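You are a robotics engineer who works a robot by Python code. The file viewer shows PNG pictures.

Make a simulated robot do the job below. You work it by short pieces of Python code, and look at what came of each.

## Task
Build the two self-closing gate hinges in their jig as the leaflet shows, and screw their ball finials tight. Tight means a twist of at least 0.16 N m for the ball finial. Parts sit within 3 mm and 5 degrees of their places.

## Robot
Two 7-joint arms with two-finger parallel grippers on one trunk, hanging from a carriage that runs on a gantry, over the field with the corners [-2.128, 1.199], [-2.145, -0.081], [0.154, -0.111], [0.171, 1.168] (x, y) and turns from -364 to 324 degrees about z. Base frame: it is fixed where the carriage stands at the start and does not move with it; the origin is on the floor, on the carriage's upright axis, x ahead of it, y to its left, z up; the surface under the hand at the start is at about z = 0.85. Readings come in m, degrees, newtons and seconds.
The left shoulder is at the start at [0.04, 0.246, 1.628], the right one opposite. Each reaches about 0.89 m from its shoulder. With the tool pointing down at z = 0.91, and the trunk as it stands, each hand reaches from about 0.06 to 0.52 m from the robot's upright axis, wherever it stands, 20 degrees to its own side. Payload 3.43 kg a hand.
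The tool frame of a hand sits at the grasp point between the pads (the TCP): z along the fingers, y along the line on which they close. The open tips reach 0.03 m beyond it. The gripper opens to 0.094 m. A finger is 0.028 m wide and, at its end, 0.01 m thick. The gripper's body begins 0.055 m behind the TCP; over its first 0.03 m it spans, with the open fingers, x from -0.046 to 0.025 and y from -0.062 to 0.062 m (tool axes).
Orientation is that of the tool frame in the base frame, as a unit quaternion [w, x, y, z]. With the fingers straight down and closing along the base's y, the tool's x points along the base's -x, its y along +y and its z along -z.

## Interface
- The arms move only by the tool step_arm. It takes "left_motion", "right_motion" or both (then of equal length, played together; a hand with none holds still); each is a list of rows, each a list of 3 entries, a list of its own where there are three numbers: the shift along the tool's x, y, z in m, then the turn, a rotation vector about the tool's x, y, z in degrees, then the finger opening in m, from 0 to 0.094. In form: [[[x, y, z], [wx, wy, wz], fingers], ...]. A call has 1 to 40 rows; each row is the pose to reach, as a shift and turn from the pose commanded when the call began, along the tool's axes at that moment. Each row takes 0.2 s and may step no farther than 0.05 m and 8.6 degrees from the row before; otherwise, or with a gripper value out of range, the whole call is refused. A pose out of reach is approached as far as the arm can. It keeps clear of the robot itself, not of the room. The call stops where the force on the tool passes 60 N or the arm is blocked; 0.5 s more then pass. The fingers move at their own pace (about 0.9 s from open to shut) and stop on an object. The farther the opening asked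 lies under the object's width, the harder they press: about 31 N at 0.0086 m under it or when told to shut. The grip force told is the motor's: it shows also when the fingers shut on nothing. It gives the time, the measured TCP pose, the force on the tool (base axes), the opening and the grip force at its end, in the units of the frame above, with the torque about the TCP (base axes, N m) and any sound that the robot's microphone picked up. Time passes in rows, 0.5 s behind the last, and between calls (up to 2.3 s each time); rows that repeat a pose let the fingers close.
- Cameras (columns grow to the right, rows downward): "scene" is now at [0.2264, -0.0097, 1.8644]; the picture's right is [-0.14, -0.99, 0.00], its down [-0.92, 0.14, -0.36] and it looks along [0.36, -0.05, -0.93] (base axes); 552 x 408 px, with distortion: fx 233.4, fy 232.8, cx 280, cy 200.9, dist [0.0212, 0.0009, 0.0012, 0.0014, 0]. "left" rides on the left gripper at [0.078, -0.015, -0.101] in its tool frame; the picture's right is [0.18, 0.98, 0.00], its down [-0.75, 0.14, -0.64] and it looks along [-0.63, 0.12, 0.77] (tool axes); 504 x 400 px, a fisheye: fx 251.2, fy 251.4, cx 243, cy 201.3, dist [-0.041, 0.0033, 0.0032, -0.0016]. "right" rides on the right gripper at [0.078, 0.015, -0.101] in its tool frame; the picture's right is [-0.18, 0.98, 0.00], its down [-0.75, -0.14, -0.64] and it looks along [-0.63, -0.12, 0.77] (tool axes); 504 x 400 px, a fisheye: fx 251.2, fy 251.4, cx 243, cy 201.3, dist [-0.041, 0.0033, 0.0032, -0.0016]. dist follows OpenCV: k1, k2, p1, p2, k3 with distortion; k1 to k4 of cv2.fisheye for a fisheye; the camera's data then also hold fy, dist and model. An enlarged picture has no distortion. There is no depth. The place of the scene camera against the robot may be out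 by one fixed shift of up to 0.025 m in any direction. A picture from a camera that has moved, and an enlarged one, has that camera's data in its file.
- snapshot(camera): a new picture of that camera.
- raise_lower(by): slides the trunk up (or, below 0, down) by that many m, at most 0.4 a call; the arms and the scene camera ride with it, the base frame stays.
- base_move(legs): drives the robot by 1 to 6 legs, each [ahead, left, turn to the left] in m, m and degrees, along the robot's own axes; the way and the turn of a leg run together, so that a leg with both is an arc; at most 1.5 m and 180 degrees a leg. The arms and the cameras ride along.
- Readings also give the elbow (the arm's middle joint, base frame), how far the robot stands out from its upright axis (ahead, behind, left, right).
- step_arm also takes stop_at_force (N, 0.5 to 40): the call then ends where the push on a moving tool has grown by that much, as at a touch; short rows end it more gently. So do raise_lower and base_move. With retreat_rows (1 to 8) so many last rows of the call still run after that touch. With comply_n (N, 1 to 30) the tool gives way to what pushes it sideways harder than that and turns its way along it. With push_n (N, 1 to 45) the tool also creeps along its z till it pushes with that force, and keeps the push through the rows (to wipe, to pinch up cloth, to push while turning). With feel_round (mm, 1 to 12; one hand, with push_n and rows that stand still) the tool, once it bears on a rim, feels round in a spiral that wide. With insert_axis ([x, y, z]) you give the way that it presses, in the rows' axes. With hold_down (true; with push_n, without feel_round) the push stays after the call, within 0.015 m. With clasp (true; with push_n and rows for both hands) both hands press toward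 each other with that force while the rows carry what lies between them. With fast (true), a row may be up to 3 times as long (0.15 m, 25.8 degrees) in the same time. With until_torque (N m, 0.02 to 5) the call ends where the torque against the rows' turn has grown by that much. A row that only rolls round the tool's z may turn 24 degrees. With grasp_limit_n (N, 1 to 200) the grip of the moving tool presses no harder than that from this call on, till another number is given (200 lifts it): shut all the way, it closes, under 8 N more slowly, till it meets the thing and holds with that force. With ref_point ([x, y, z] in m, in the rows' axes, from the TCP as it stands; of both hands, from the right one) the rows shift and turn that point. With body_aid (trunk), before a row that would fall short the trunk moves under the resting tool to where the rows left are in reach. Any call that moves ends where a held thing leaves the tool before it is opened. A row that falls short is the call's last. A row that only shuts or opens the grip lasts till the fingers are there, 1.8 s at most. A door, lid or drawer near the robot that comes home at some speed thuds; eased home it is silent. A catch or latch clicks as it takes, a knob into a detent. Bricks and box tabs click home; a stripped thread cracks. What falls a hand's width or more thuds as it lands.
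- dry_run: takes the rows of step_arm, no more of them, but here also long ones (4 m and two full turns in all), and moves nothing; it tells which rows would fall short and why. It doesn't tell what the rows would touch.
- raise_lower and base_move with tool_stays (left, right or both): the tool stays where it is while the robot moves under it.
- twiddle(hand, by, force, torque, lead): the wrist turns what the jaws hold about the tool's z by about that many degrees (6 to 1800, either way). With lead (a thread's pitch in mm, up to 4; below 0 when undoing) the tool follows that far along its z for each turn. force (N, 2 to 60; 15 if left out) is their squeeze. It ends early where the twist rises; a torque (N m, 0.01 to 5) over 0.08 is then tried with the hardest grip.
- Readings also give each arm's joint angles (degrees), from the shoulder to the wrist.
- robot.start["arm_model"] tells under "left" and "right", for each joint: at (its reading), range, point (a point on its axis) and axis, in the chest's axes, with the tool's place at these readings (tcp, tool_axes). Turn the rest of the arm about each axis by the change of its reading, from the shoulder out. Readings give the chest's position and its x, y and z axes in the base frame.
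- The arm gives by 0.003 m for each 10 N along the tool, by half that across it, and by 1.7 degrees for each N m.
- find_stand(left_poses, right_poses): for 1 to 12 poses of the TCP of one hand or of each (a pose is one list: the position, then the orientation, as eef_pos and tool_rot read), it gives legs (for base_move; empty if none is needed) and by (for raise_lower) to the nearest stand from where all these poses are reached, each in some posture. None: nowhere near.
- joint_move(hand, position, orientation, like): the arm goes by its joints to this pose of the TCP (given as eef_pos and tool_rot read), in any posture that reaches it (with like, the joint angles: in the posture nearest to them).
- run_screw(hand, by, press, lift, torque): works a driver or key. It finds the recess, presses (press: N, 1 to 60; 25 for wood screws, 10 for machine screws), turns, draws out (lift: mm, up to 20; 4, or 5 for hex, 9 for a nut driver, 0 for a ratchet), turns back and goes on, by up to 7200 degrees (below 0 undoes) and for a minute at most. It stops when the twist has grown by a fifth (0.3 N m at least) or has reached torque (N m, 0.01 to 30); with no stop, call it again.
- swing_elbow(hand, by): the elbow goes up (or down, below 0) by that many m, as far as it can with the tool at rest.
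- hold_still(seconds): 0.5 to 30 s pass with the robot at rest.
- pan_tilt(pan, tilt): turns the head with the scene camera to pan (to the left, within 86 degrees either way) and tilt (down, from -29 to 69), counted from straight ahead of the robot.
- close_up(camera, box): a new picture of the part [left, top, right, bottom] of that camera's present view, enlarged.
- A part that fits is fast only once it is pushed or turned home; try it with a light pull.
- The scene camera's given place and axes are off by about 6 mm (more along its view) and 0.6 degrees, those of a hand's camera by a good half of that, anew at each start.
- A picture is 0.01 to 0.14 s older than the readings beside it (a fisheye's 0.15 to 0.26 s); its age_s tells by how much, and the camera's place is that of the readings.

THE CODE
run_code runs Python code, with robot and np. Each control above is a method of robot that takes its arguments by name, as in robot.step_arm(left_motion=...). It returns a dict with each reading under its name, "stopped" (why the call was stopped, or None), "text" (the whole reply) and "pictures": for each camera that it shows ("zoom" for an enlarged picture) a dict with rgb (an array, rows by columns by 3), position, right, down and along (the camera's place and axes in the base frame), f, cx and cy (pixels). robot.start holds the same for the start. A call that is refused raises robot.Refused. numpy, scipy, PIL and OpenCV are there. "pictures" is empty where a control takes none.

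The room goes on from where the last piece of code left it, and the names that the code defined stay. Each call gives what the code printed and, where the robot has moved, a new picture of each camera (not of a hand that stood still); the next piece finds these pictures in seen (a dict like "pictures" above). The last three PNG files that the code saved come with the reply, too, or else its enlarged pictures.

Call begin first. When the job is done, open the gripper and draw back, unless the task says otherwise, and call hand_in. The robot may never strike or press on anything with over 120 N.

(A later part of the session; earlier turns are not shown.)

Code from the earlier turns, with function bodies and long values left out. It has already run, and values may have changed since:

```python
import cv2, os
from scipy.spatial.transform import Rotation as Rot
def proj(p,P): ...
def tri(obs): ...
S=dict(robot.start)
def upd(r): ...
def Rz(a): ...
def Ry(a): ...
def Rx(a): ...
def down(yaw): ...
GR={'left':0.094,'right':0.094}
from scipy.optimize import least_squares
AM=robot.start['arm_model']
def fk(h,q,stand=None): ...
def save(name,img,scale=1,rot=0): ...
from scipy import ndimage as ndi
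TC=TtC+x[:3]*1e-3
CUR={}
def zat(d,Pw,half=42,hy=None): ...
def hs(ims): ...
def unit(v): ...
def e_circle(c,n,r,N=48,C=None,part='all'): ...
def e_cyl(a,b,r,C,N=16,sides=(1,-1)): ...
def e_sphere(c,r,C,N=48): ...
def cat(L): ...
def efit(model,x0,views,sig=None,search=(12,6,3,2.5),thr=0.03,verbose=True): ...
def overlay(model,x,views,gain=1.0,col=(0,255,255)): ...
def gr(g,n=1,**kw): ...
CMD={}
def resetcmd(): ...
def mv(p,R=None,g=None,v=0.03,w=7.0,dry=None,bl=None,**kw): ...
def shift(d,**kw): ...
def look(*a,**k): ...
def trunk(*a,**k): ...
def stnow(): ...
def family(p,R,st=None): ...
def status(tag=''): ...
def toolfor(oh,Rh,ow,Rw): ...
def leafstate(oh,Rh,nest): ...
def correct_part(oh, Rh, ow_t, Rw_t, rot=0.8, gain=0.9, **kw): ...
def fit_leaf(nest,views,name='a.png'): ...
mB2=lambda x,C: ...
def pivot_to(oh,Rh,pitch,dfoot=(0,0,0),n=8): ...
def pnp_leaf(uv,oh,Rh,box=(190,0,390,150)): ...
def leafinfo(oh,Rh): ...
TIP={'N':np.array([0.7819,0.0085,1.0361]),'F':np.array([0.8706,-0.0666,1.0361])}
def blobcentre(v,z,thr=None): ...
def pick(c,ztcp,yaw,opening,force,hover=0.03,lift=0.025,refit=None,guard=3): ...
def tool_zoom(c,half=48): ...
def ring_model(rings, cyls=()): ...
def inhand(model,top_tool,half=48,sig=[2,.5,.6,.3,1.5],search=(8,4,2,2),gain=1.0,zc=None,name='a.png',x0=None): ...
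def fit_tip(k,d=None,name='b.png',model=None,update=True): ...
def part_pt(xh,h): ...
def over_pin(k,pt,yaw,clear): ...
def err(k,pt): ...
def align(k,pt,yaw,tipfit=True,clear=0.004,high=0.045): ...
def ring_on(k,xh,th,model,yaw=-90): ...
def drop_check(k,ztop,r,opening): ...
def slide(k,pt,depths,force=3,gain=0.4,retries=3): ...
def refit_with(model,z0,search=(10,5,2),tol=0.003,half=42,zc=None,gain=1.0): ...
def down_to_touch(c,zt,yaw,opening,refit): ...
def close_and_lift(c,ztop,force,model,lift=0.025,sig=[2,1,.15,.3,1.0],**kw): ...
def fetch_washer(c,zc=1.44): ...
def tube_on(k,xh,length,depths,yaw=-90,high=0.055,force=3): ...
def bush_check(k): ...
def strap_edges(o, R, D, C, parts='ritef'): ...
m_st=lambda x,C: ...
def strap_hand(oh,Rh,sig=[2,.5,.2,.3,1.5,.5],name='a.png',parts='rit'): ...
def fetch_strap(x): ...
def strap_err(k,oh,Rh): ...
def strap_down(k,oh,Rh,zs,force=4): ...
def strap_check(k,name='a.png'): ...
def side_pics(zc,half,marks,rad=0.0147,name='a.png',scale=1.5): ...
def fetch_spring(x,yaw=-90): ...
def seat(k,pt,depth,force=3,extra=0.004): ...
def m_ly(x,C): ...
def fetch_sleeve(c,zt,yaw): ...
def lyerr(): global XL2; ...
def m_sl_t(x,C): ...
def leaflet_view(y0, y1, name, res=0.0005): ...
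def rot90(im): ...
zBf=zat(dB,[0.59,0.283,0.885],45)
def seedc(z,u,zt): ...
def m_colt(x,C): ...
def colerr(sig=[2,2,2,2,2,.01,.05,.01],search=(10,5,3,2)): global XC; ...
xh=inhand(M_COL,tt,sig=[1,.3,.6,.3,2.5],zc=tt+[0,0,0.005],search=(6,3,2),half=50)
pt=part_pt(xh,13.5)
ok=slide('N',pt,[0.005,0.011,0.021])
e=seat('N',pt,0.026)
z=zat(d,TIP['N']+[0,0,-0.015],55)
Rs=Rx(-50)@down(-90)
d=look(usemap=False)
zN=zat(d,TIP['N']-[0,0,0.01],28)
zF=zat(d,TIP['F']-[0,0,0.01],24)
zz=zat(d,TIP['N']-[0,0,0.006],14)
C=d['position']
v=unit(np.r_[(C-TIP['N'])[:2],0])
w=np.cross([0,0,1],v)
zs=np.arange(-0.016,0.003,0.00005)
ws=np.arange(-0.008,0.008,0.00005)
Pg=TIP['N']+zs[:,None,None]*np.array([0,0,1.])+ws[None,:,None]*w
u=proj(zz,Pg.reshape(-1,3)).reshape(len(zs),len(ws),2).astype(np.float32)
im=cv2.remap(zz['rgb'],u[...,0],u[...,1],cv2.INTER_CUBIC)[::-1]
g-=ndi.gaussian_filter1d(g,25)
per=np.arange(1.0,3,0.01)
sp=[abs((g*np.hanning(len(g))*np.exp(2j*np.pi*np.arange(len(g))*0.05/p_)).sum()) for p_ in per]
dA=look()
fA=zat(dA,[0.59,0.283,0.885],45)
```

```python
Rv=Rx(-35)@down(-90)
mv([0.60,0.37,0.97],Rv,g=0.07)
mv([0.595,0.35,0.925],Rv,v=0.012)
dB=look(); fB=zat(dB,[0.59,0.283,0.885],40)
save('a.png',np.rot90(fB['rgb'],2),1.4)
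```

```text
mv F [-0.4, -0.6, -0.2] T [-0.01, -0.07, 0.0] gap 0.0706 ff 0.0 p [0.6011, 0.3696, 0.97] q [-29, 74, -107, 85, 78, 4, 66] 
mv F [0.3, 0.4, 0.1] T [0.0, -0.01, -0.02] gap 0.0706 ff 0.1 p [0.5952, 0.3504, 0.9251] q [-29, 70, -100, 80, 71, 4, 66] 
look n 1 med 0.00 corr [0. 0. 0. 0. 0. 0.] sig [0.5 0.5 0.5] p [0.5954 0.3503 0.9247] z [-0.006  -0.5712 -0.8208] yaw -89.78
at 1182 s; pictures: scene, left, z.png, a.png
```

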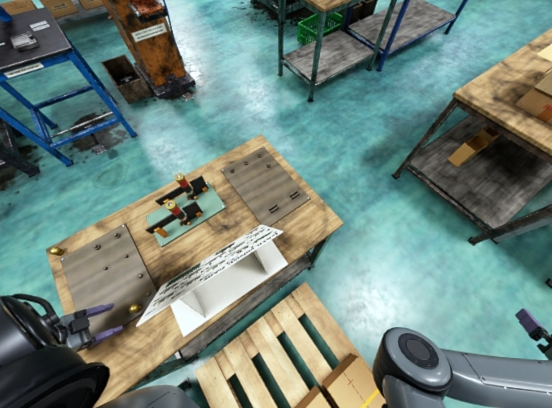

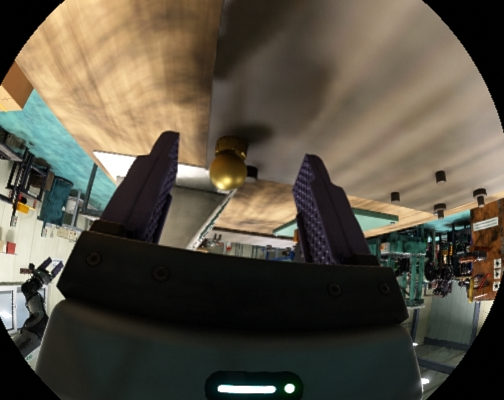

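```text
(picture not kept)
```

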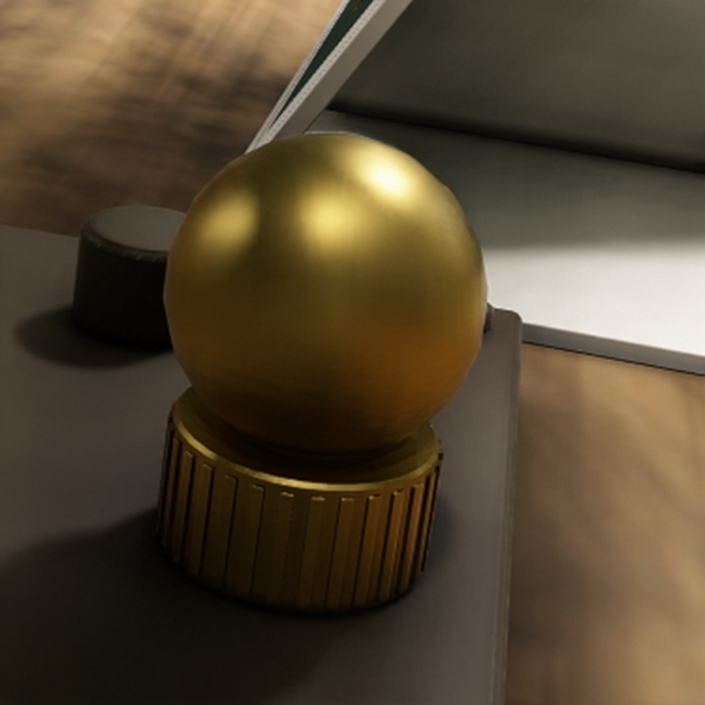

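```python
def m_fin(x,C):
    # x: centre of the foot's underside, ball height, ball r, foot height, foot r
    c=np.array(x[:3])*1e-3; n=np.array([0,0,1.])
    return cat([e_sphere(c+n*x[3]*1e-3,x[4]*1e-3,C,56),e_circle(c+n*0.0003,n,x[6]*1e-3,40,C,'near'),e_circle(c+n*x[5]*1e-3,n,(x[6]-0.6)*1e-3,32,C,'near'),e_cyl(c+n*0.001,c+n*(x[5]-1)*1e-3,x[6]*1e-3,C,8)])
uB=np.array([705-327,705-293])/1.4; uT=np.array([1150-907,242])*504/453
Xb,res=tri([(fB,uB),(zBf,uT)]); print(Xb,res)
xf=efit(m_fin,[Xb[0]*1e3,Xb[1]*1e3,863,Xb[2]*1e3-863,14.5,14,13.3],[fB],sig=[3,3,.05,3,1,2,1],search=(12,8,4,2))
save('a.png',overlay(m_fin,xf,[fB],1.4),1.2)
xf2=efit(m_fin,xf,[fB,zBf],sig=[3,3,.3,3,1,2,1],search=(8,4,2))
save('b.png',overlay(m_fin,xf2,[fB,zBf],1.4),1.0)
```

```text
[0.5918 0.2816 0.8879] [0.15 0.15]
fit [591.64 285.79 863.    26.61  14.66  16.    12.11] sd [0.02 0.13 0.05 0.05 0.02 0.11 0.02] n 87 / 108 med px 0.32 inl 0.77
fit [591.59 286.99 863.6   26.46  14.58  16.61  12.01] sd [0.01 0.1  0.07 0.06 0.02 0.08 0.02] n 157 / 216 med px 0.52 inl 0.62
at 1182 s; pictures: a.png, b.png
```

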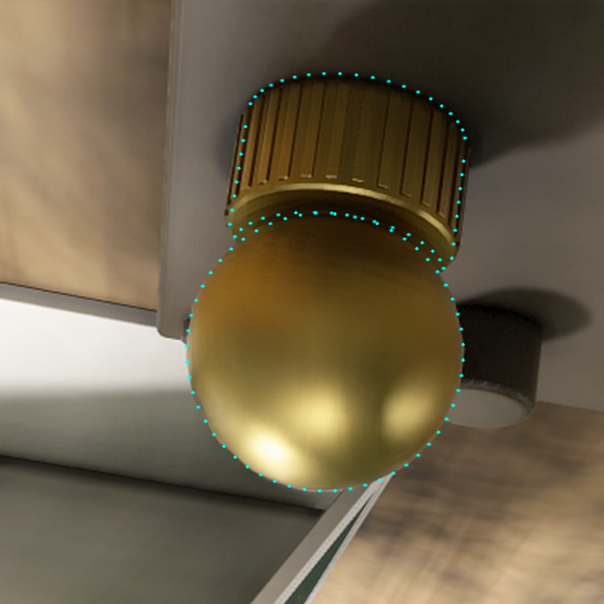

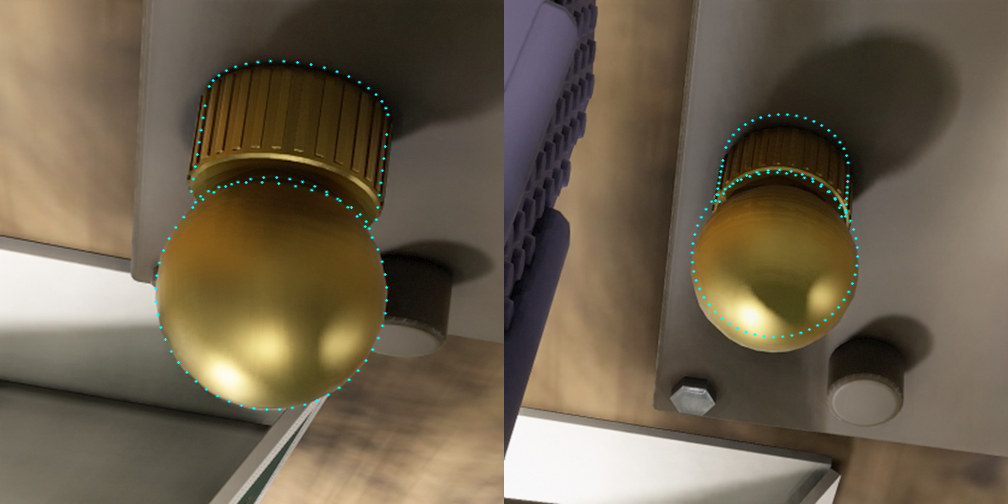

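```python
def m_fin(x,C):
    c=np.array(x[:3])*1e-3; n=np.array([0,0,1.])
    return cat([e_sphere(c+n*x[3]*1e-3,x[4]*1e-3,C,56),e_circle(c+n*0.0006,n,(x[6]-0.2)*1e-3,40,C,'near'),e_circle(c+n*(x[5]-0.7)*1e-3,n,(x[6]-0.2)*1e-3,32,C,'near'),e_cyl(c+n*0.002,c+n*(x[5]-2)*1e-3,x[6]*1e-3,C,10)])
xf=efit(m_fin,[591.7,283.5,862.5,26.3,14.8,12.8,13.3],[fB],sig=[1,2,1,1,.3,.5,.3],search=(6,3,2))
xg=efit(m_fin,[591.7,282.0,862.5,*xf[3:]],[zBf],sig=[1,2,.5,.2,.05,.1,.1],search=(8,4,2))
save('a.png',hs([overlay(m_fin,xf,[fB],1.4),overlay(m_fin,xg,[zBf],1.4)]),1.2)
```

```text
fit [591.7  284.18 861.98  26.98  14.79  14.05  12.6 ] sd [0.05 1.18 0.64 0.18 0.1  0.1  0.08] n 98 / 112 med px 0.24 inl 0.84
fit [591.98 283.34 862.87  26.79  14.89  14.2   12.35] sd [0.02 0.32 0.39 0.1  0.03 0.09 0.04] n 108 / 112 med px 0.40 inl 0.83
at 1182 s; pictures: a.png
```

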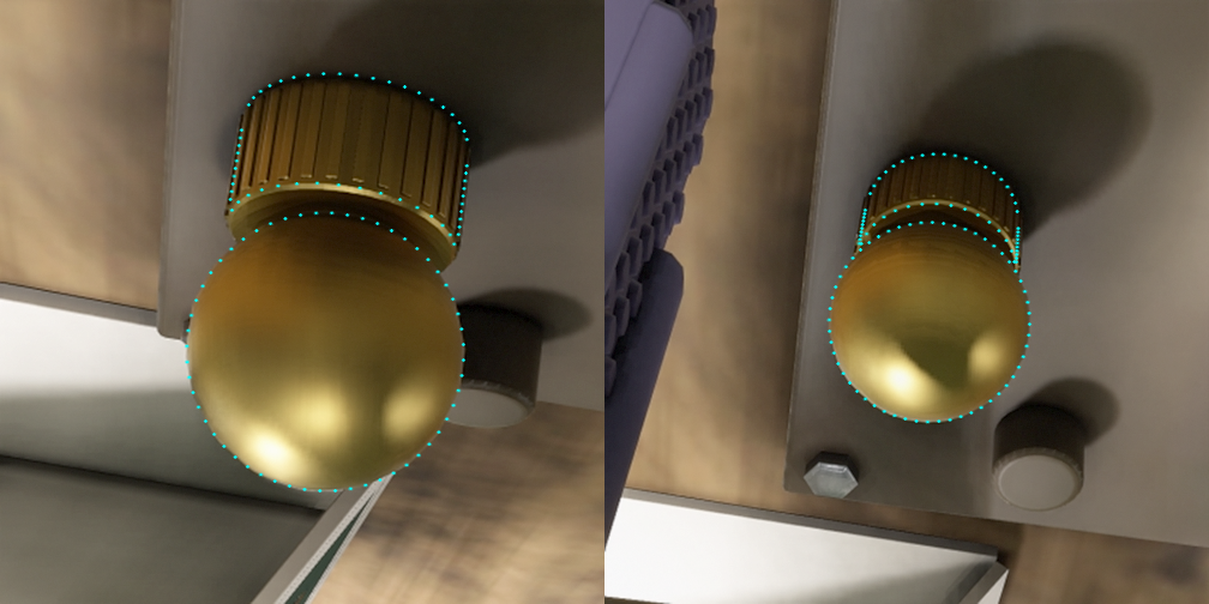

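```python
HB,RB,HF,RF=26.9,14.85,14.1,12.5
def m_finw(x,C):
    # x: ball centre (world, mm)
    c=np.array(x[:3])*1e-3; n=np.array([0,0,1.])
    return cat([e_sphere(c,RB*1e-3,C,56),e_circle(c-n*(HB-0.6)*1e-3,n,(RF-0.2)*1e-3,32,C,'near')])
BT=np.array([0,0.0003,0.009])
def ballerr(X,sig=[2,2,1.0],search=(8,4,2),name='a.png'):
    d=look(verbose=False); z=zat(d,X*1e-3-[0,0,0.008],48)
    x=efit(m_finw,X,[z],sig=sig,search=search); save(name,overlay(m_finw,x,[z],1.3),0.9)
    e=x*1e-3-(d['p']+d['R']@BT); print('need',(e*1e3).round(2),'z',d['R'][:,2].round(4),'n',d['n']); return e,x
XB=np.array([591.9,283.4,889.6])
mv([0.595,0.34,0.97],Rv,v=0.015)
mv([0.592,0.2835,0.985],down(-90),g=0.048)
mv([0.592,0.2835,0.948],down(-90),bl=True,v=0.012)
e,x=ballerr(XB,sig=[2,2,0.3],search=(12,6,3,2))
```

```text
mv F [-0.3, 0.1, 0.1] T [-0.01, 0.02, -0.05] gap 0.0706 ff 0.1 p [0.5944, 0.34, 0.9704] q [-30, 77, -101, 91, 73, 4, 62] 
mv F [-0.1, 0.2, 0.5] T [-0.02, 0.02, -0.01] gap 0.0536 ff 0.1 p [0.5918, 0.285, 0.9834] q [-15, 98, -87, 123, 13, -24, 67] 
mv F [-0.4, 0.2, -0.3] T [0.01, -0.05, -0.01] gap 0.0478 ff 0.1 p [0.5909, 0.2834, 0.948] q [-14, 92, -86, 117, 11, -24, 67] 
fit [592.56 282.86 889.56] sd [0.03 0.07 0.14] n 72 / 72 med px 0.56 inl 0.78
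need [ -0.19   0.06 -49.89] z [-0.0059  0.     -1.    ] n 19
at 1188 s; pictures: scene, left, z.png, a.png
```

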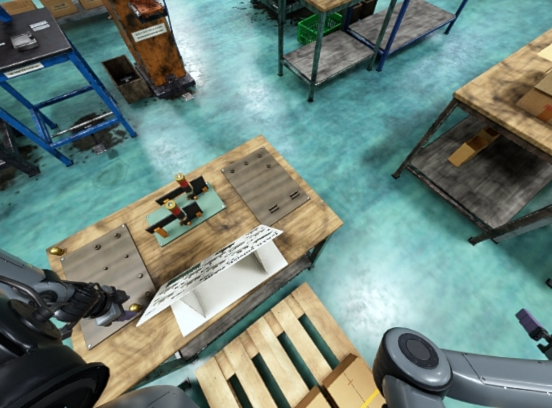

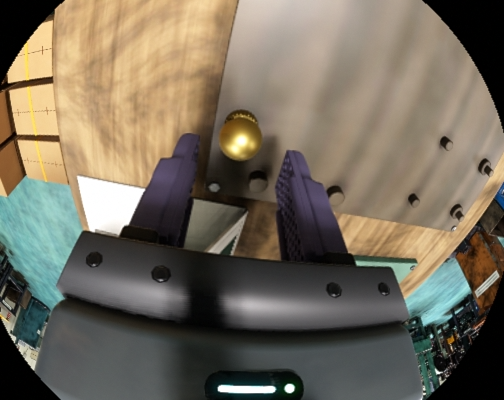

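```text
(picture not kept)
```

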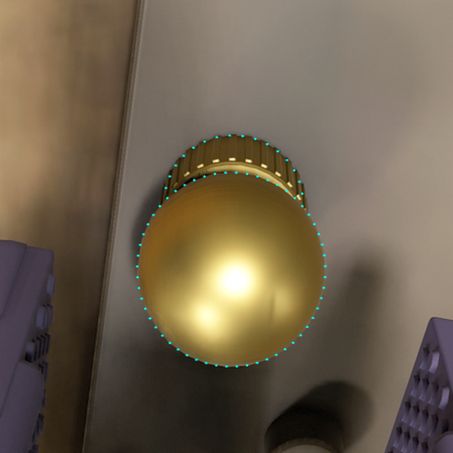

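```python
XB=x
shift([0,0,-0.030],v=0.006,stop_at_force=3); assert not S['stopped']
e,x=ballerr(XB,sig=[2,2,0.3])
shift([0.7*e[0],0.7*e[1],e[2]+0.005],v=0.004,stop_at_force=3); assert not S['stopped']
e,x=ballerr(x,sig=[2,2,0.3])
shift([0.6*e[0],0.6*e[1],e[2]],v=0.002,stop_at_force=3); assert not S['stopped']
e,x=ballerr(x,sig=[2,2,0.3])
```

```text
mv F [-0.8, -0.1, 0.5] T [0.03, 0.0, -0.01] gap 0.0478 ff 0.0 p [0.5918, 0.2831, 0.9184] q [-14, 88, -85, 112, 9, -23, 68] 
fit [592.3  283.01 889.5 ] sd [0.02 0.06 0.1 ] n 69 / 72 med px 0.52 inl 0.84
need [ -0.74   0.35 -20.5 ] z [-0.0059 -0.0001 -1.    ] n 6
mv F [0.3, -0.3, -0.2] T [-0.04, 0.01, -0.02] gap 0.0478 ff 0.1 p [0.5896, 0.2836, 0.9031] q [-14, 85, -85, 109, 9, -23, 68] 
fit [590.75 283.89 889.62] sd [0.02 0.06 0.09] n 63 / 72 med px 0.66 inl 0.67
need [ 0.21 -0.15 -4.43] z [-0.0065  0.0013 -1.    ] n 2
mv F [0.6, -0.3, 0.6] T [0.02, -0.01, -0.05] gap 0.0478 ff 0.0 p [0.5922, 0.284, 0.8985] q [-14, 84, -84, 108, 8, -23, 68] 
fit [592.47 283.86 888.75] sd [0.02 0.06 0.08] n 65 / 72 med px 0.69 inl 0.65
need [-0.4  -0.03 -0.51] z [-0.0069  0.0023 -1.    ] n 1
at 1193 s; pictures: scene, left, z.png, a.png
```

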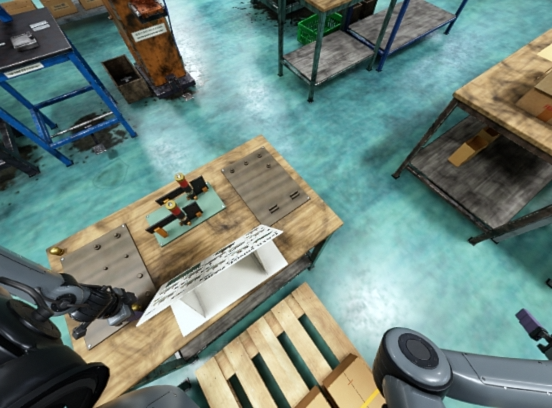

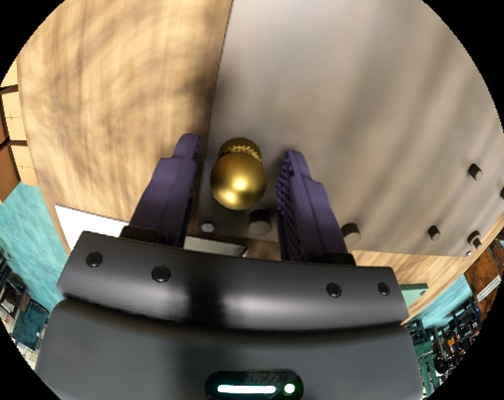

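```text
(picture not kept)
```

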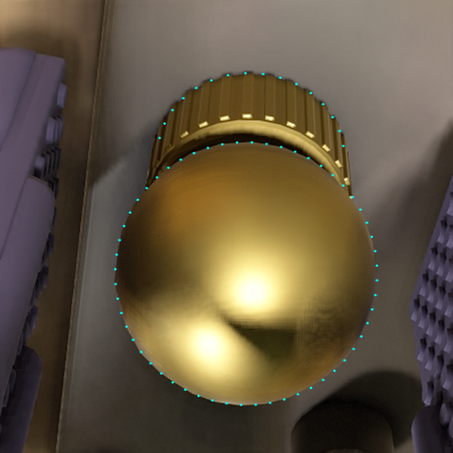

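```python
def M_FIN(x,C):
    c=np.array(x[:3])*1e-3; n=Rx(x[3])@Ry(x[4])@np.array([0,0,1.])
    P1,T1=e_sphere(c,RB*1e-3,C,72); k=np.abs(P1[:,1]-c[1]-(C[1]-c[1])*0.01)<RB*0.72e-3
    idx=np.argsort(np.abs(T1[:,1]))[::-1][:40] if False else None
    P1,T1=P1[KEEP],T1[KEEP]
    return cat([(P1,T1),e_circle(c+n*(HB-0.6)*1e-3,n,(RF-0.2)*1e-3,32,C,'near')])
P1,T1=e_sphere(BT,RB*1e-3,TC,72); KEEP=np.abs(P1[:,1])<0.0115
z0=tool_zoom(BT+[0,0,0.008],50)
x0f=efit(M_FIN,[*BT*1e3,0,0],[z0],sig=[1,1,1,2,2],search=(6,3,2))
gr(0.035,n=2); gr(0.0,grasp_limit_n=7,n=3); gr(0.0,grasp_limit_n=22,n=2)
z1=tool_zoom(BT+[0,0,0.008],50)
x1f=efit(M_FIN,x0f,[z1],sig=[.5,1,.5,2,2],search=(6,3,2))
shift([0,0,0.03],v=0.005)
z2=tool_zoom(BT+[0,0,0.008],50)
x2f=efit(M_FIN,x1f,[z2],sig=[.5,1,.5,2,2],search=(6,3,2))
save('a.png',hs([overlay(M_FIN,x0f,[z0]),overlay(M_FIN,x1f,[z1]),overlay(M_FIN,x2f,[z2])]),0.9)
```

```text
fit [ 0.02 -0.11  9.34 -0.94  0.22] sd [0.06 0.03 0.09 0.11 0.13] n 56 / 57 med px 0.50 inl 0.88
grip F [0.4, -0.3, -0.3] T [0.0, -0.02, -0.03] gap 0.0346 ff 0.0 p [0.5922, 0.284, 0.8985] q [-14, 84, -84, 108, 8, -23, 68] 
grip F [-0.8, -0.9, -0.1] T [0.02, -0.02, -0.03] gap 0.0288 ff 8.4 p [0.5921, 0.284, 0.8985] q [-14, 84, -84, 108, 9, -23, 68] 
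grip F [0.3, -0.6, -0.4] T [-0.01, -0.07, -0.03] gap 0.0282 ff 17.2 p [0.5921, 0.284, 0.8985] q [-14, 84, -84, 108, 9, -23, 68] 
fit [-0.03  0.29  9.34  0.03  0.45] sd [0.06 0.03 0.08 0.12 0.13] n 56 / 57 med px 0.45 inl 0.77
mv F [0.3, 0.3, -0.9] T [-0.01, 0.01, -0.01] gap 0.0282 ff 17.6 p [0.5912, 0.2838, 0.9285] q [-14, 89, -85, 113, 10, -24, 67] 
fit [-0.04  0.29  9.36 -0.22 -0.31] sd [0.06 0.03 0.09 0.12 0.12] n 57 / 57 med px 0.41 inl 0.79
at 1199 s; pictures: scene, left, a.png
```

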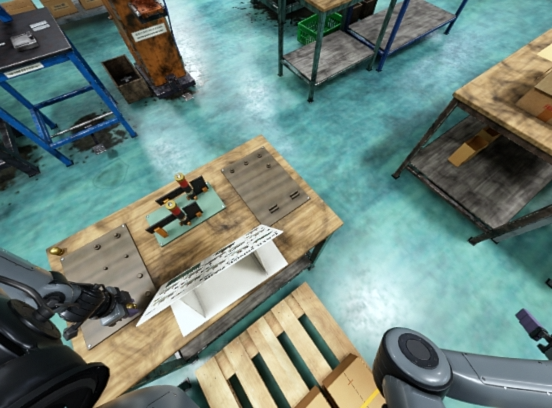

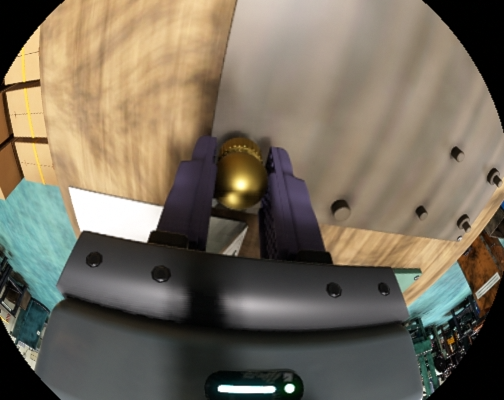

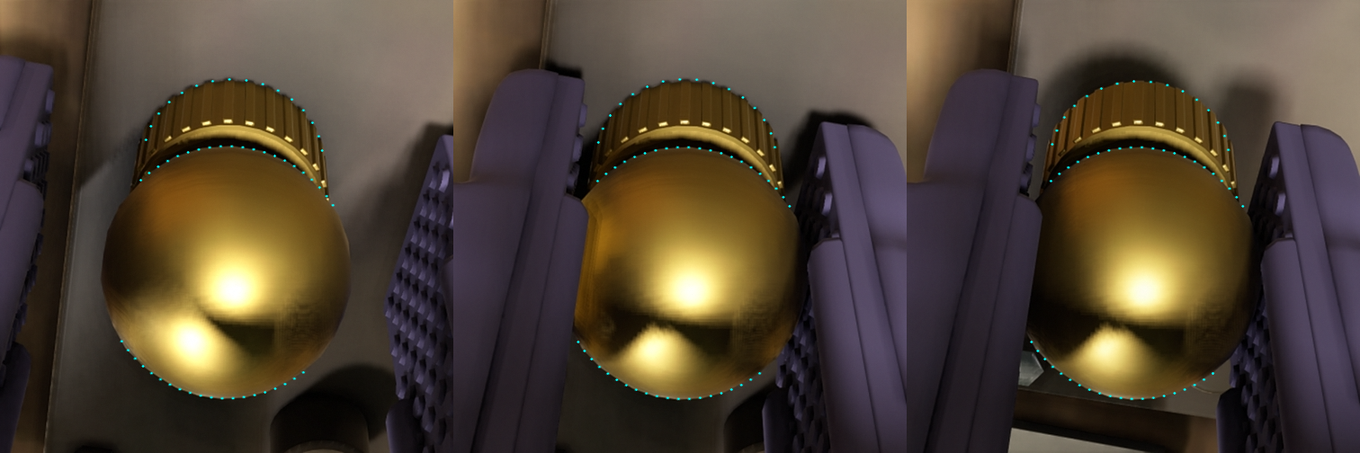

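```python
mv([0.64,0.30,1.05],down(-90),v=0.02)
trunk(1.56)
pt=np.array([0,0.0003,0.00935+0.0269])
mv([0.76,0.15,1.14],down(-90),v=0.02)
mv([*TIP['N'][:2],1.14],down(-90),v=0.02)
mv(*over_pin('N',pt,-90,0.05))
z2=tool_zoom(BT+[0,0,0.008],50)
x2f=efit(M_FIN,x2f,[z2],sig=[.5,1,.5,2,2],search=(6,3,2)); save('c.png',overlay(M_FIN,x2f,[z2]),0.8)
e=align('N',pt,-90,high=0.05)
d=look(verbose=True)
z=zat(d,TIP['N']+[0,0,0.01],55); save('a.png',z['rgb'],1.0)
```

```text
mv F [0.1, 0.4, -2.2] T [0.0, 0.02, 0.0] gap 0.0282 ff 17.8 p [0.6408, 0.3014, 1.0514] q [-17, 112, -89, 126, 16, -13, 68] 
chest [0.1529, 0.1308, 1.5602]
trunk F [-0.8, 0.0, -2.1] T [0.03, -0.01, 0.0] gap 0.0282 ff 17.4 p [0.6403, 0.3012, 1.1189] q [-17, 112, -89, 126, 16, -13, 68] 
mv F [0.5, -0.4, -1.2] T [-0.07, 0.02, 0.0] gap 0.0282 ff 17.6 p [0.7611, 0.1513, 1.1431] q [-12, 116, -58, 115, -17, 2, 86] 
mv F [0.0, -0.3, -1.8] T [0.01, 0.01, 0.01] gap 0.0282 ff 17.5 p [0.7814, 0.0082, 1.1401] q [-30, 98, -7, 102, -52, -1, 86] 
mv F [-0.3, 0.4, -0.9] T [0.0, 0.02, 0.01] gap 0.0282 ff 17.5 p [0.7822, 0.009, 1.1227] q [-43, 98, 4, 100, -50, -1, 85] 
fit [-0.11  0.3   9.57 -0.87 -0.17] sd [0.07 0.03 0.1  0.11 0.12] n 53 / 57 med px 0.41 inl 0.79
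fit [ 781.96    8.55 1036.09] sd [0.02 0.03 0.05] n 48 / 48 med px 0.42 inl 1.00
tip shift [ 0.03  0.08 -0.01]
  part-tip [ 1.91 -0.22 14.41] n 501
  part-tip [-0.68  0.19  9.77] n 489
  part-tip [-0.61 -0.46  4.65] n 482
  part-tip [0.12 0.89 4.37] n 482
  part-tip [ 0.14 -0.8   4.96] n 485
look n 485 med 0.11 corr [ 0.58  0.2   0.8  -0.04 -0.05  0.02] sig [0.06 0.06 0.02] p [0.7817 0.0079 1.0773] z [ 0.002 -0.003 -1.   ] yaw -89.76
at 1215 s; pictures: scene, right, left, b.png, z.png, a.png
```

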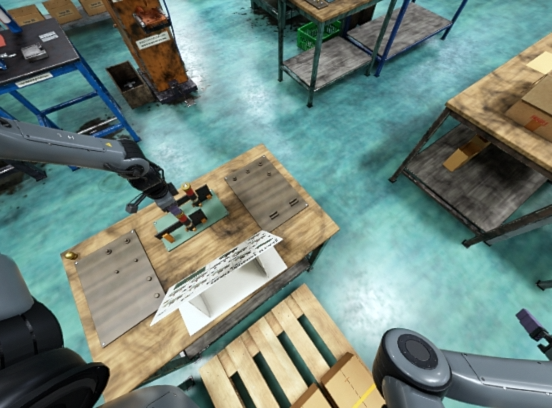

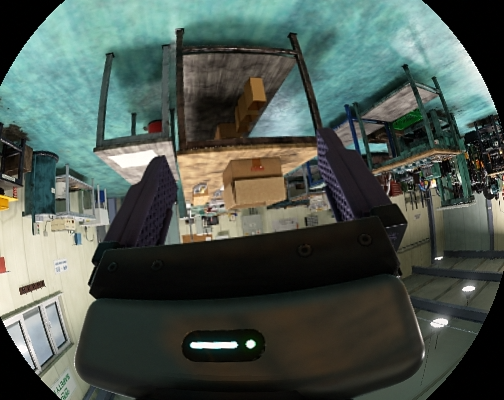

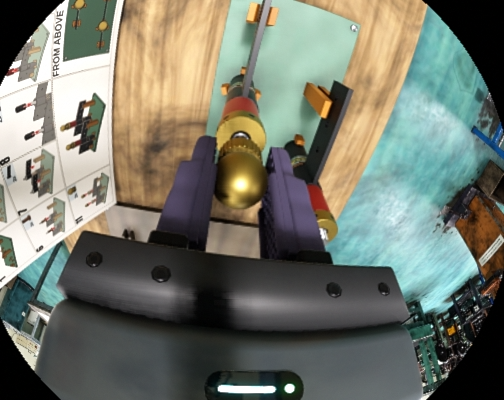

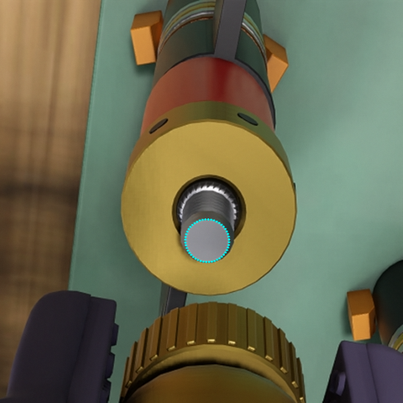

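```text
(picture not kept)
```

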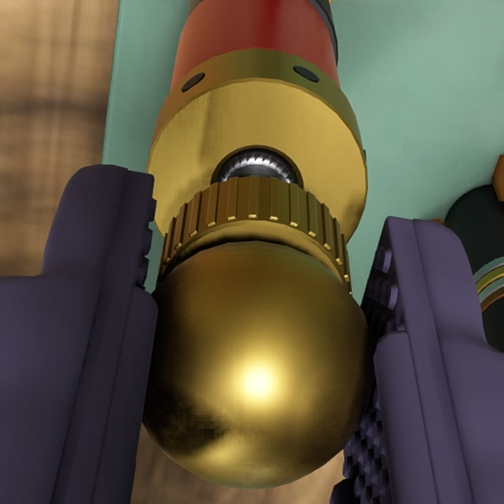

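```python
e=err('N',pt)
shift([-0.4*e[0],-0.45*e[1],-0.002],v=0.001,quiet=True,hold=3); e=err('N',pt)
shift([-0.4*e[0],-0.45*e[1],0.0012-e[2]],v=0.001,quiet=True,hold=3); e=err('N',pt)
print(status())
```

```text
part-tip [ 0.13 -0.77  4.95] n 485
  part-tip [0.54 0.11 1.89] n 474
  part-tip [-0.27 -0.53  1.33] n 472
 F [-0.3, 0.4, -1.4] T [0.0, 0.01, 0.02] gap 0.0282 ff 18.2 p [0.7797, 0.0089, 1.0744] q [-65, 108, 9, 96, -32, 3, 92] 
None
at 1217 s; pictures: scene, left, z.png
```

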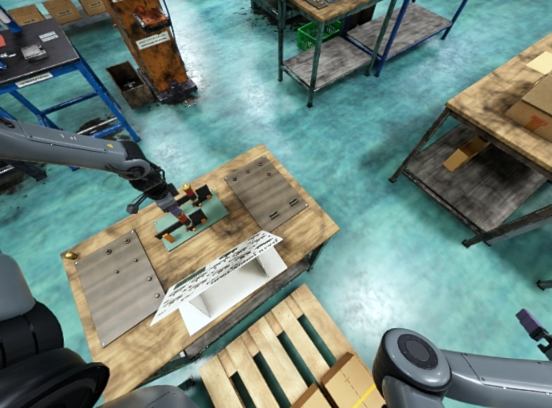

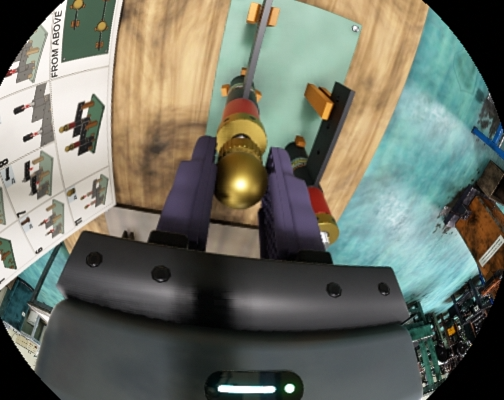

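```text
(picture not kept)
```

```python
shift([0,0,0.025],v=0.005)
print({k:S[k] for k in S if 'elbow' in k})
family(CMD['p']-[0,0,0.03],down(-90))
r=upd(robot.swing_elbow(hand='left',by=-0.07)); status(); print(r['text'][:400])
```

```text
mv F [1.2, 0.4, -1.9] T [0.01, 0.03, -0.04] gap 0.0282 ff 17.1 p [0.7812, 0.0087, 1.0987] q [-54, 105, 4, 99, -39, 2, 89] 
{'left_elbow': [0.7365, 0.1831, 1.5866], 'right_elbow': [0.0847, -0.2003, 1.3417]}
   [  92   80 -138   93  -44   -2   84] [0.74 0.2  1.54]
   [ 14  81 -47  91 -57 -10  75] [0.72 0.24 1.49]
   [ -9  71 -12  89 -68 -18  67] [0.7  0.26 1.44]
   [-11  60   4  86 -79 -29  61] [0.68 0.27 1.39]
 F [-0.4, -0.2, -1.7] T [-0.03, 0.02, 0.01] gap 0.0282 ff 17.5 p [0.7814, 0.0086, 1.0989] q [-58, 98, 15, 98, -46, -1, 85] 
   !! ['left hand out of reach, approached as far as the arm can: row 1']
time: 1219.5
left_eef_pos: [0.7814, 0.0086, 1.0989]
left_tool_rot: [0.001, 0.706, 0.709, 0.0]
left_contact_force: [-0.4, -0.2, -1.7]
left_torque: [-0.03, 0.02, 0.01]
left_finger_gap: 0.0282
left_finger_force: 17.5
left_joint angles: [-57.7, 98.5, 14.8, 98.0, -46.5, -1.1, 85.0]
left_elbow: [0.7369, 0.2142, 1.5649]
left hand out of reach, approached as far as the arm can: row 1
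right_eef_pos: [-0.13
at 1220 s; pictures: scene, left
```

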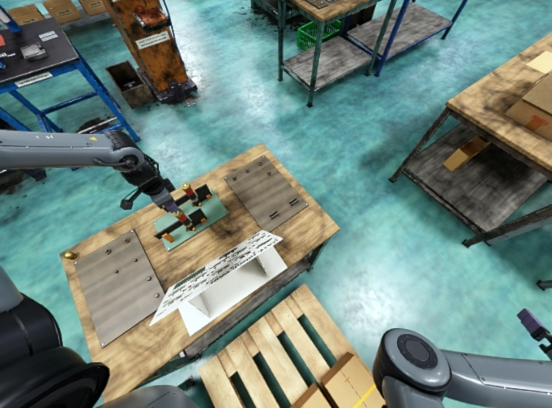

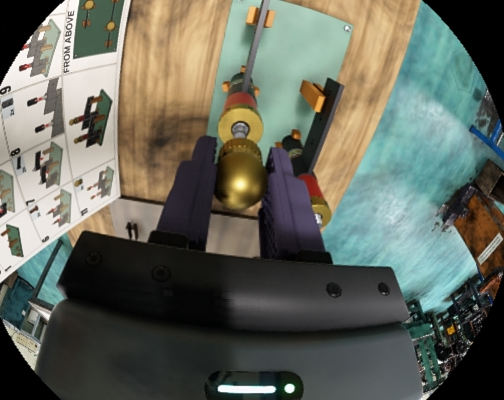

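```python
resetcmd()
mv([*CMD['p'][:2],1.14],down(-90),v=0.01)
r=upd(robot.raise_lower(by=0.09,tool_stays='left')); status(); print(r['text'][:200]); resetcmd()
print(stnow())
family(np.array([*TIP['N'][:2],1.07]),down(-90))
```

```text
mv F [-0.1, 0.2, -2.5] T [0.01, 0.03, 0.01] gap 0.0282 ff 17.5 p [0.7822, 0.0103, 1.1384] q [-45, 88, 17, 100, -63, -6, 79] 
 F [-0.8, 0.4, -1.8] T [0.01, -0.02, 0.0] gap 0.0282 ff 17.1 p [0.7819, 0.0102, 1.1385] q [-66, 107, 11, 95, -34, 2, 90] 
   !! ['right hand out of reach, approached as far as the arm can: row 1']
time: 1222.9
left_eef_pos: [0.7819, 0.0102, 1.1385]
left_tool_rot: [0.002, 0.708, 0.706, 0.0]
left_contact_force: [-0.8, 0.4, -1.8]
left_torque: [0.01, -0.02, 0.0]
left_finger_gap: 0.0282
left_finger_
(0.1521, 0.131, -71.3, 1.6269)
   [  84   68 -147   84  -28    3   90] [0.73 0.14 1.59]
   [  59   75 -110   83  -40   -2   80] [0.73 0.18 1.56]
   [ 13  72 -48  80 -54 -12  67] [0.71 0.23 1.51]
   [ -4  62 -16  77 -64 -23  56] [0.68 0.25 1.46]
   [ -7  50   5  75 -73 -37  46] [0.64 0.25 1.41]
at 1223 s; pictures: scene, right, left
```

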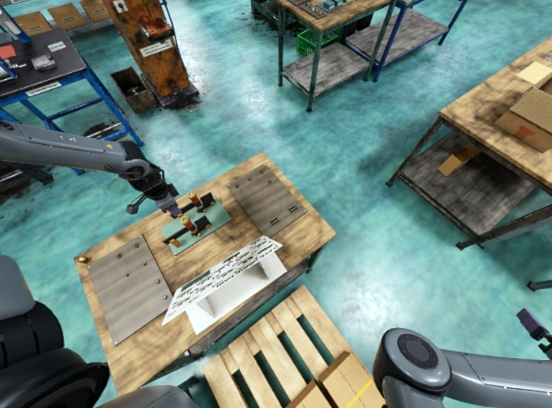

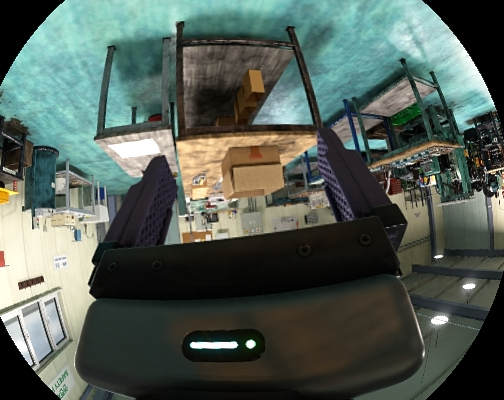

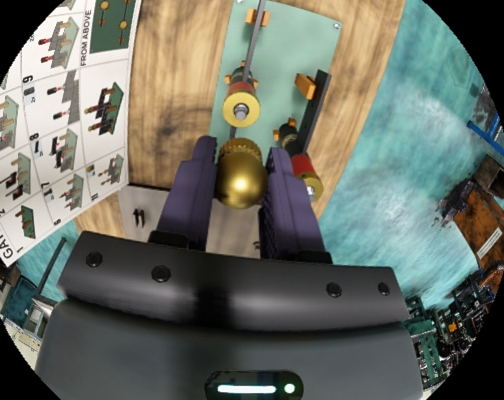

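```python
mv([0.78,0.06,1.18],down(-90),v=0.02)
st=stnow(); q0=np.array(S['left_joint angles']); 
def ik_near(p,R,ql):
    rg=np.array(AM['left']['range'])
    def f(q):
        pp,RR,pts=fk('left',q,st); return np.r_[(pp-p)*1000,Rot.from_matrix(R.T@RR).as_rotvec()*200,(q-ql)*0.01]
    return least_squares(f,np.array(ql,float),bounds=(rg[:,0],rg[:,1])).x
q1=ik_near(np.array([0.78,0.06,1.18]),down(-90),np.array([30,90,-70,100,-50,0,80])); print(q0,q1.round(0))
for t in np.linspace(0,1,7):
    pp,RR,pts=fk('left',q0+t*(q1-q0),st); print(pp.round(3),RR[:,2].round(2),np.array(pts[3]).round(2))
```

```text
mv F [-0.4, 1.0, -1.8] T [0.02, 0.0, -0.01] gap 0.0282 ff 17.3 p [0.7795, 0.0612, 1.1807] q [-30, 107, -25, 104, -32, 2, 88] 
[-30.5 106.7 -25.4 104.5 -31.7   2.   87.9] [ 30.  94. -70. 102. -50.  -4.  78.]
[0.779 0.065 1.181] [ 0. -0. -1.] [0.73 0.21 1.69]
[0.79  0.074 1.187] [ 0.02 -0.   -1.  ] [0.73 0.23 1.69]
[0.795 0.08  1.189] [ 0.03 -0.   -1.  ] [0.73 0.25 1.68]
[0.795 0.082 1.188] [ 0.03 -0.   -1.  ] [0.72 0.26 1.67]
[0.791 0.079 1.185] [ 0.02 -0.   -1.  ] [0.72 0.27 1.66]
[0.786 0.071 1.182] [ 0.01 -0.   -1.  ] [0.72 0.27 1.64]
[0.78 0.06 1.18] [-0.  0. -1.] [0.72 0.27 1.63]
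at 1224 s; pictures: scene, left
```

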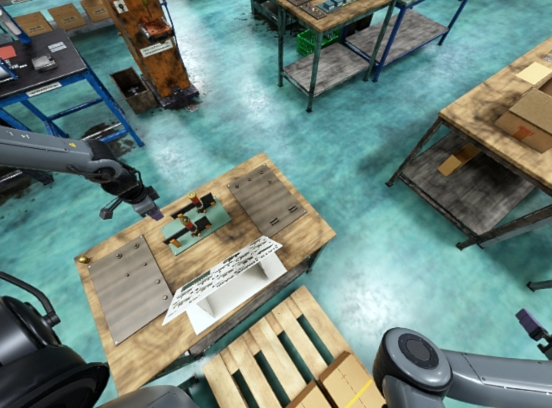

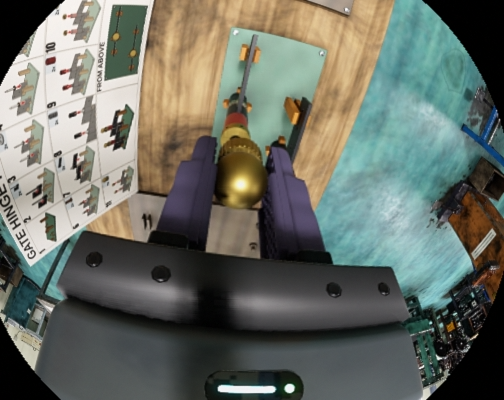

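```python
q1=ik_near(np.array([0.78,0.06,1.18]),down(-90),np.array([20,88,-55,100,-56,-6,76])); print(q1.round(0))
r=upd(robot.joint_move(hand='left',position=S['left_eef_pos'],orientation=S['left_tool_rot'],like=q1.tolist())); status(); resetcmd()
look(); resetcmd()
mv([*TIP['N'][:2],1.15],down(-90),v=0.02)
mv(*over_pin('N',pt,-90,0.05))
z2=tool_zoom(BT+[0,0,0.008],50)
x2f=efit(M_FIN,x2f,[z2],sig=[.5,1,.5,2,2],search=(6,3,2)); save('c.png',overlay(M_FIN,x2f,[z2]),0.8)
e=align('N',pt,-90,high=0.05); status()
```

```text
[ 18.  95. -59. 102. -49.  -3.  79.]
 F [0.2, -0.9, -1.5] T [0.03, -0.04, -0.03] gap 0.0282 ff 17.6 p [0.7791, 0.0618, 1.1814] q [16, 96, -58, 103, -48, -3, 80] 
look n 575 med 0.21 corr [ 0.75 -0.47 -0.78 -0.11  0.02  0.03] sig [0.1  0.08 0.03] p [0.7804 0.0604 1.1807] z [ 0.0033 -0.0001 -1.    ] yaw -90.02
mv F [-0.1, 0.3, -0.8] T [0.0, -0.02, 0.0] gap 0.0282 ff 17.7 p [0.7819, 0.0089, 1.1509] q [20, 84, -54, 94, -57, -8, 77] 
mv F [-0.4, 0.7, -0.7] T [-0.01, -0.03, 0.01] gap 0.0282 ff 17.2 p [0.781, 0.0076, 1.1227] q [19, 81, -54, 90, -55, -9, 75] 
fit [-0.14  0.3   9.65 -0.91 -0.15] sd [0.07 0.03 0.1  0.11 0.12] n 51 / 57 med px 0.40 inl 0.84
fit [ 781.92    8.53 1036.09] sd [0.02 0.03 0.05] n 48 / 48 med px 0.43 inl 1.00
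tip shift [-0.04 -0.01 -0.01]
  part-tip [-0.45  0.35 14.54] n 497
  part-tip [ 0.34 -0.08  9.74] n 494
  part-tip [-0.33 -0.04  4.42] n 477
 F [-0.5, -0.2, -0.8] T [-0.03, -0.02, -0.03] gap 0.0282 ff 17.2 p [0.7812, 0.0098, 1.0764] q [20, 75, -59, 83, -51, -10, 71]
at 1234 s; pictures: scene, left, c.png, b.png, z.png
```

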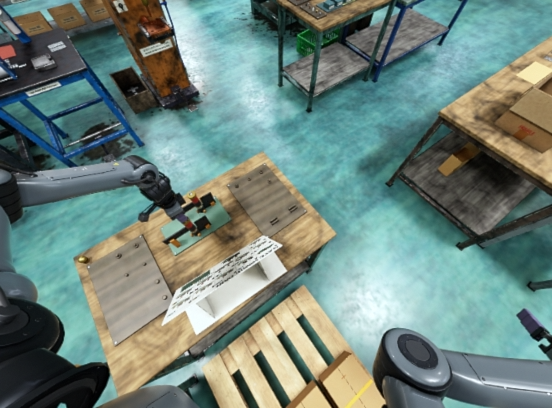

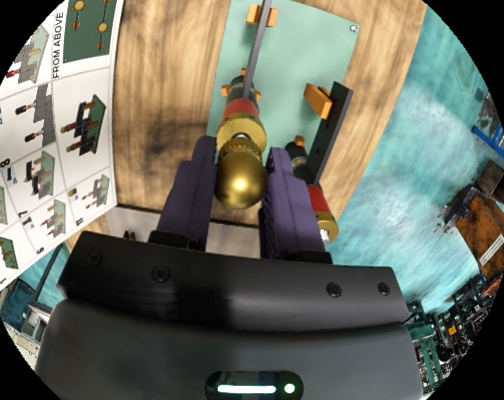

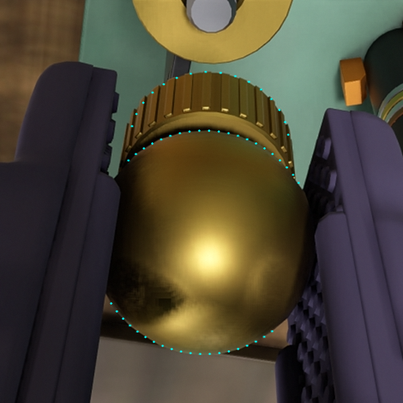

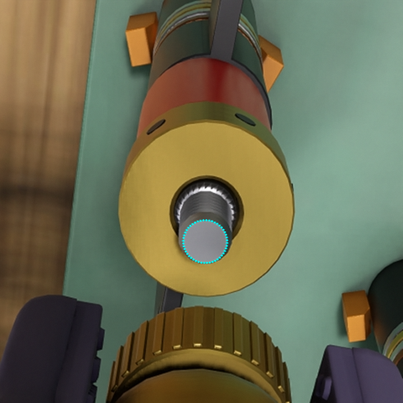

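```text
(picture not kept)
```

```python
pt=np.array([-0.0001,0.0005,0.0096+0.0269])
e=err('N',pt)
shift([-0.4*e[0],-0.4*e[1],0.0012-e[2]],v=0.001,quiet=True,hold=3); e=err('N',pt)
if np.linalg.norm(e[:2])>0.0005:
    shift([-0.5*e[0],-0.5*e[1],-0.0003],v=0.001,quiet=True,hold=3); e=err('N',pt)
shift([-0.3*e[0],-0.3*e[1],-0.005-e[2]],v=0.0006,stop_at_force=2.5); e=err('N',pt)
d=look(); z=zat(d,TIP['N']+[0,0,0.01],55); save('a.png',z['rgb'],1.0)
```

```text
part-tip [-0.13 -0.14  4.17] n 477
  part-tip [0.43 0.3  1.55] n 473
  part-tip [0.51 0.32 1.68] n 474
mv F [0.0, 0.5, 0.3] T [0.02, 0.01, -0.01] gap 0.0282 ff 17.4 p [0.7799, 0.0088, 1.0665] q [20, 74, -59, 81, -50, -10, 70] STOP stopped in row 13 (left hand): the force on the tool changed by as much as was asked; the comma
  part-tip [ 0.29  0.23 -6.37] n 466
look n 467 med 0.11 corr [ 0.99 -0.24  0.48 -0.03 -0.05  0.05] sig [0.05 0.05 0.02] p [0.7817 0.0088 1.0662] z [ 0.002   0.0008 -1.    ] yaw -90.02
at 1239 s; pictures: scene, left, z.png, a.png
```

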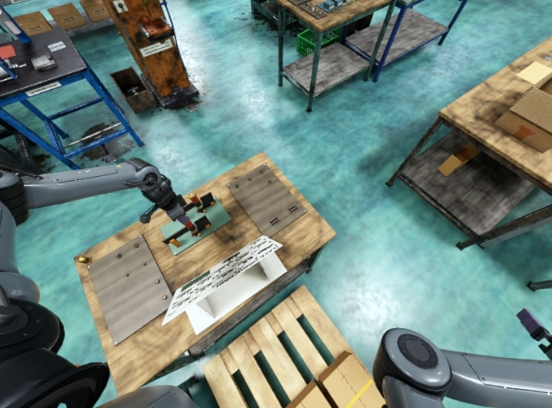

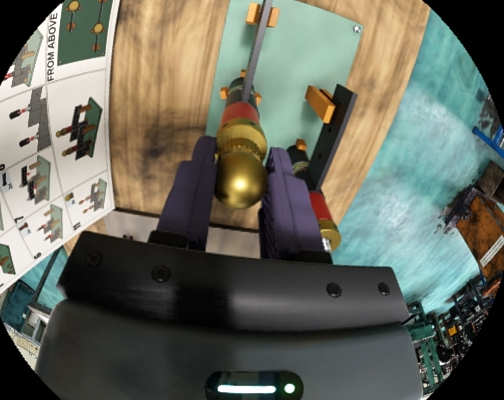

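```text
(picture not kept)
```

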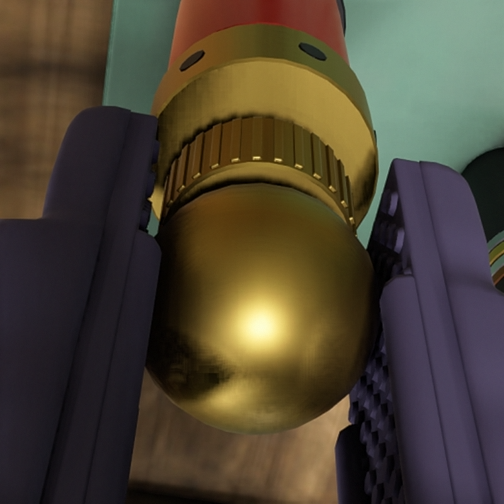

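```python
def rollrows(ang,step=8,lead=0.0,pt=None):
    pt=np.array([0,0.0003,0.0]) if pt is None else pt
    n=int(np.ceil(abs(ang)/step)); rows=[]
    for i in range(1,n+1):
        a=ang*i/n; s_=pt-Rz(a)@pt; s_[2]=lead*a/360
        rows.append([s_.tolist(),[0,0,float(a)],float(GR['left'])])
    return rows
print(GR)
z_start=CUR['p'][2]
rows=rollrows(216); rows+= [rows[-1]]*3
r=upd(robot.step_arm(left_motion=rows,push_n=4,until_torque=0.12)); status(); print(r['text'][:300] if r['stopped'] else '')
d=look(); resetcmd(); e=err('N',pt)
z2=tool_zoom(BT+[0,0,0.008],50)
x2f=efit(M_FIN,x2f,[z2],sig=[.5,1,.5,2,2],search=(6,3,2)); save('a.png',overlay(M_FIN,x2f,[z2]),1.0)
```

```text
{'left': 0.0, 'right': 0.094}
 F [-1.6, 1.3, 3.2] T [0.06, 0.06, -0.01] gap 0.0282 ff 17.8 p [0.7818, 0.0086, 1.0645] q [36, 75, -81, 81, -45, -6, -142] 

look n 388 med 0.11 corr [ 0.45 -0.33  0.87  0.02  0.03  0.07] sig [0.06 0.05 0.02] p [0.7827 0.0082 1.0653] z [-0.0008  0.0011 -1.    ] yaw 53.84
  part-tip [ 0.42  0.04 -7.26] n 388
fit [-0.1   0.31  9.64 -0.76  0.32] sd [0.06 0.03 0.08 0.11 0.11] n 56 / 57 med px 0.43 inl 0.84
at 1245 s; pictures: scene, left, z.png, a.png
```

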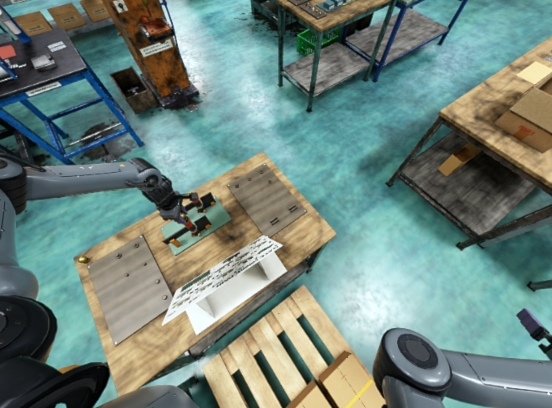

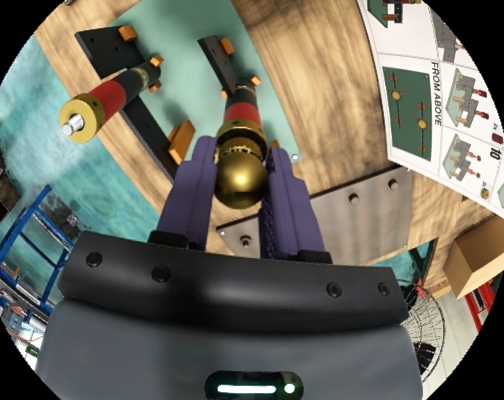

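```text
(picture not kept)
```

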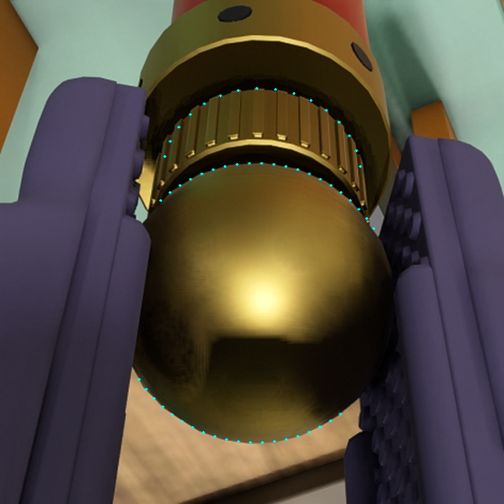

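```python
def rel(dv=(0,0,0),w=(0,0,0),g=None,hold=4,**kw):
    if g is not None: GR['left']=g
    rows=[[list(map(float,dv)),list(map(float,w)),float(GR['left'])]]*(1+hold)
    r=upd(robot.step_arm(left_motion=rows,**kw)); status('rel'); resetcmd(); return r
rel((0,0,-0.0014)); e=err('N',pt)
rel((0,0,-0.0014)); e=err('N',pt)
```

```text
rel F [0.0, 2.0, -3.7] T [0.0, -0.08, -0.04] gap 0.0282 ff 17.0 p [0.7811, 0.0093, 1.0646] q [36, 75, -81, 82, -45, -6, -142] 
  part-tip [-0.25  0.13 -7.29] n 379
rel F [-1.4, 1.3, -8.0] T [-0.04, -0.02, 0.0] gap 0.0282 ff 17.5 p [0.7811, 0.0093, 1.0646] q [36, 75, -81, 81, -45, -6, -142] 
  part-tip [-0.31  0.11 -7.27] n 376
at 1247 s; pictures: scene, z.png
```

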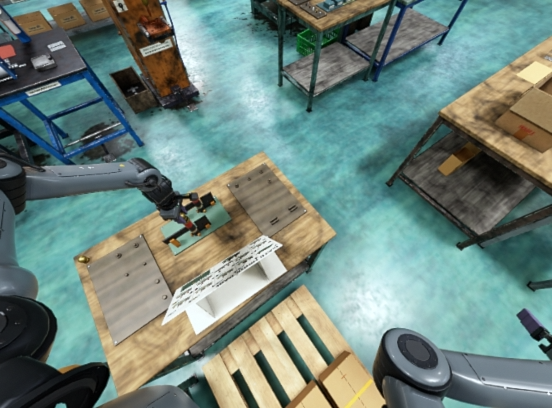

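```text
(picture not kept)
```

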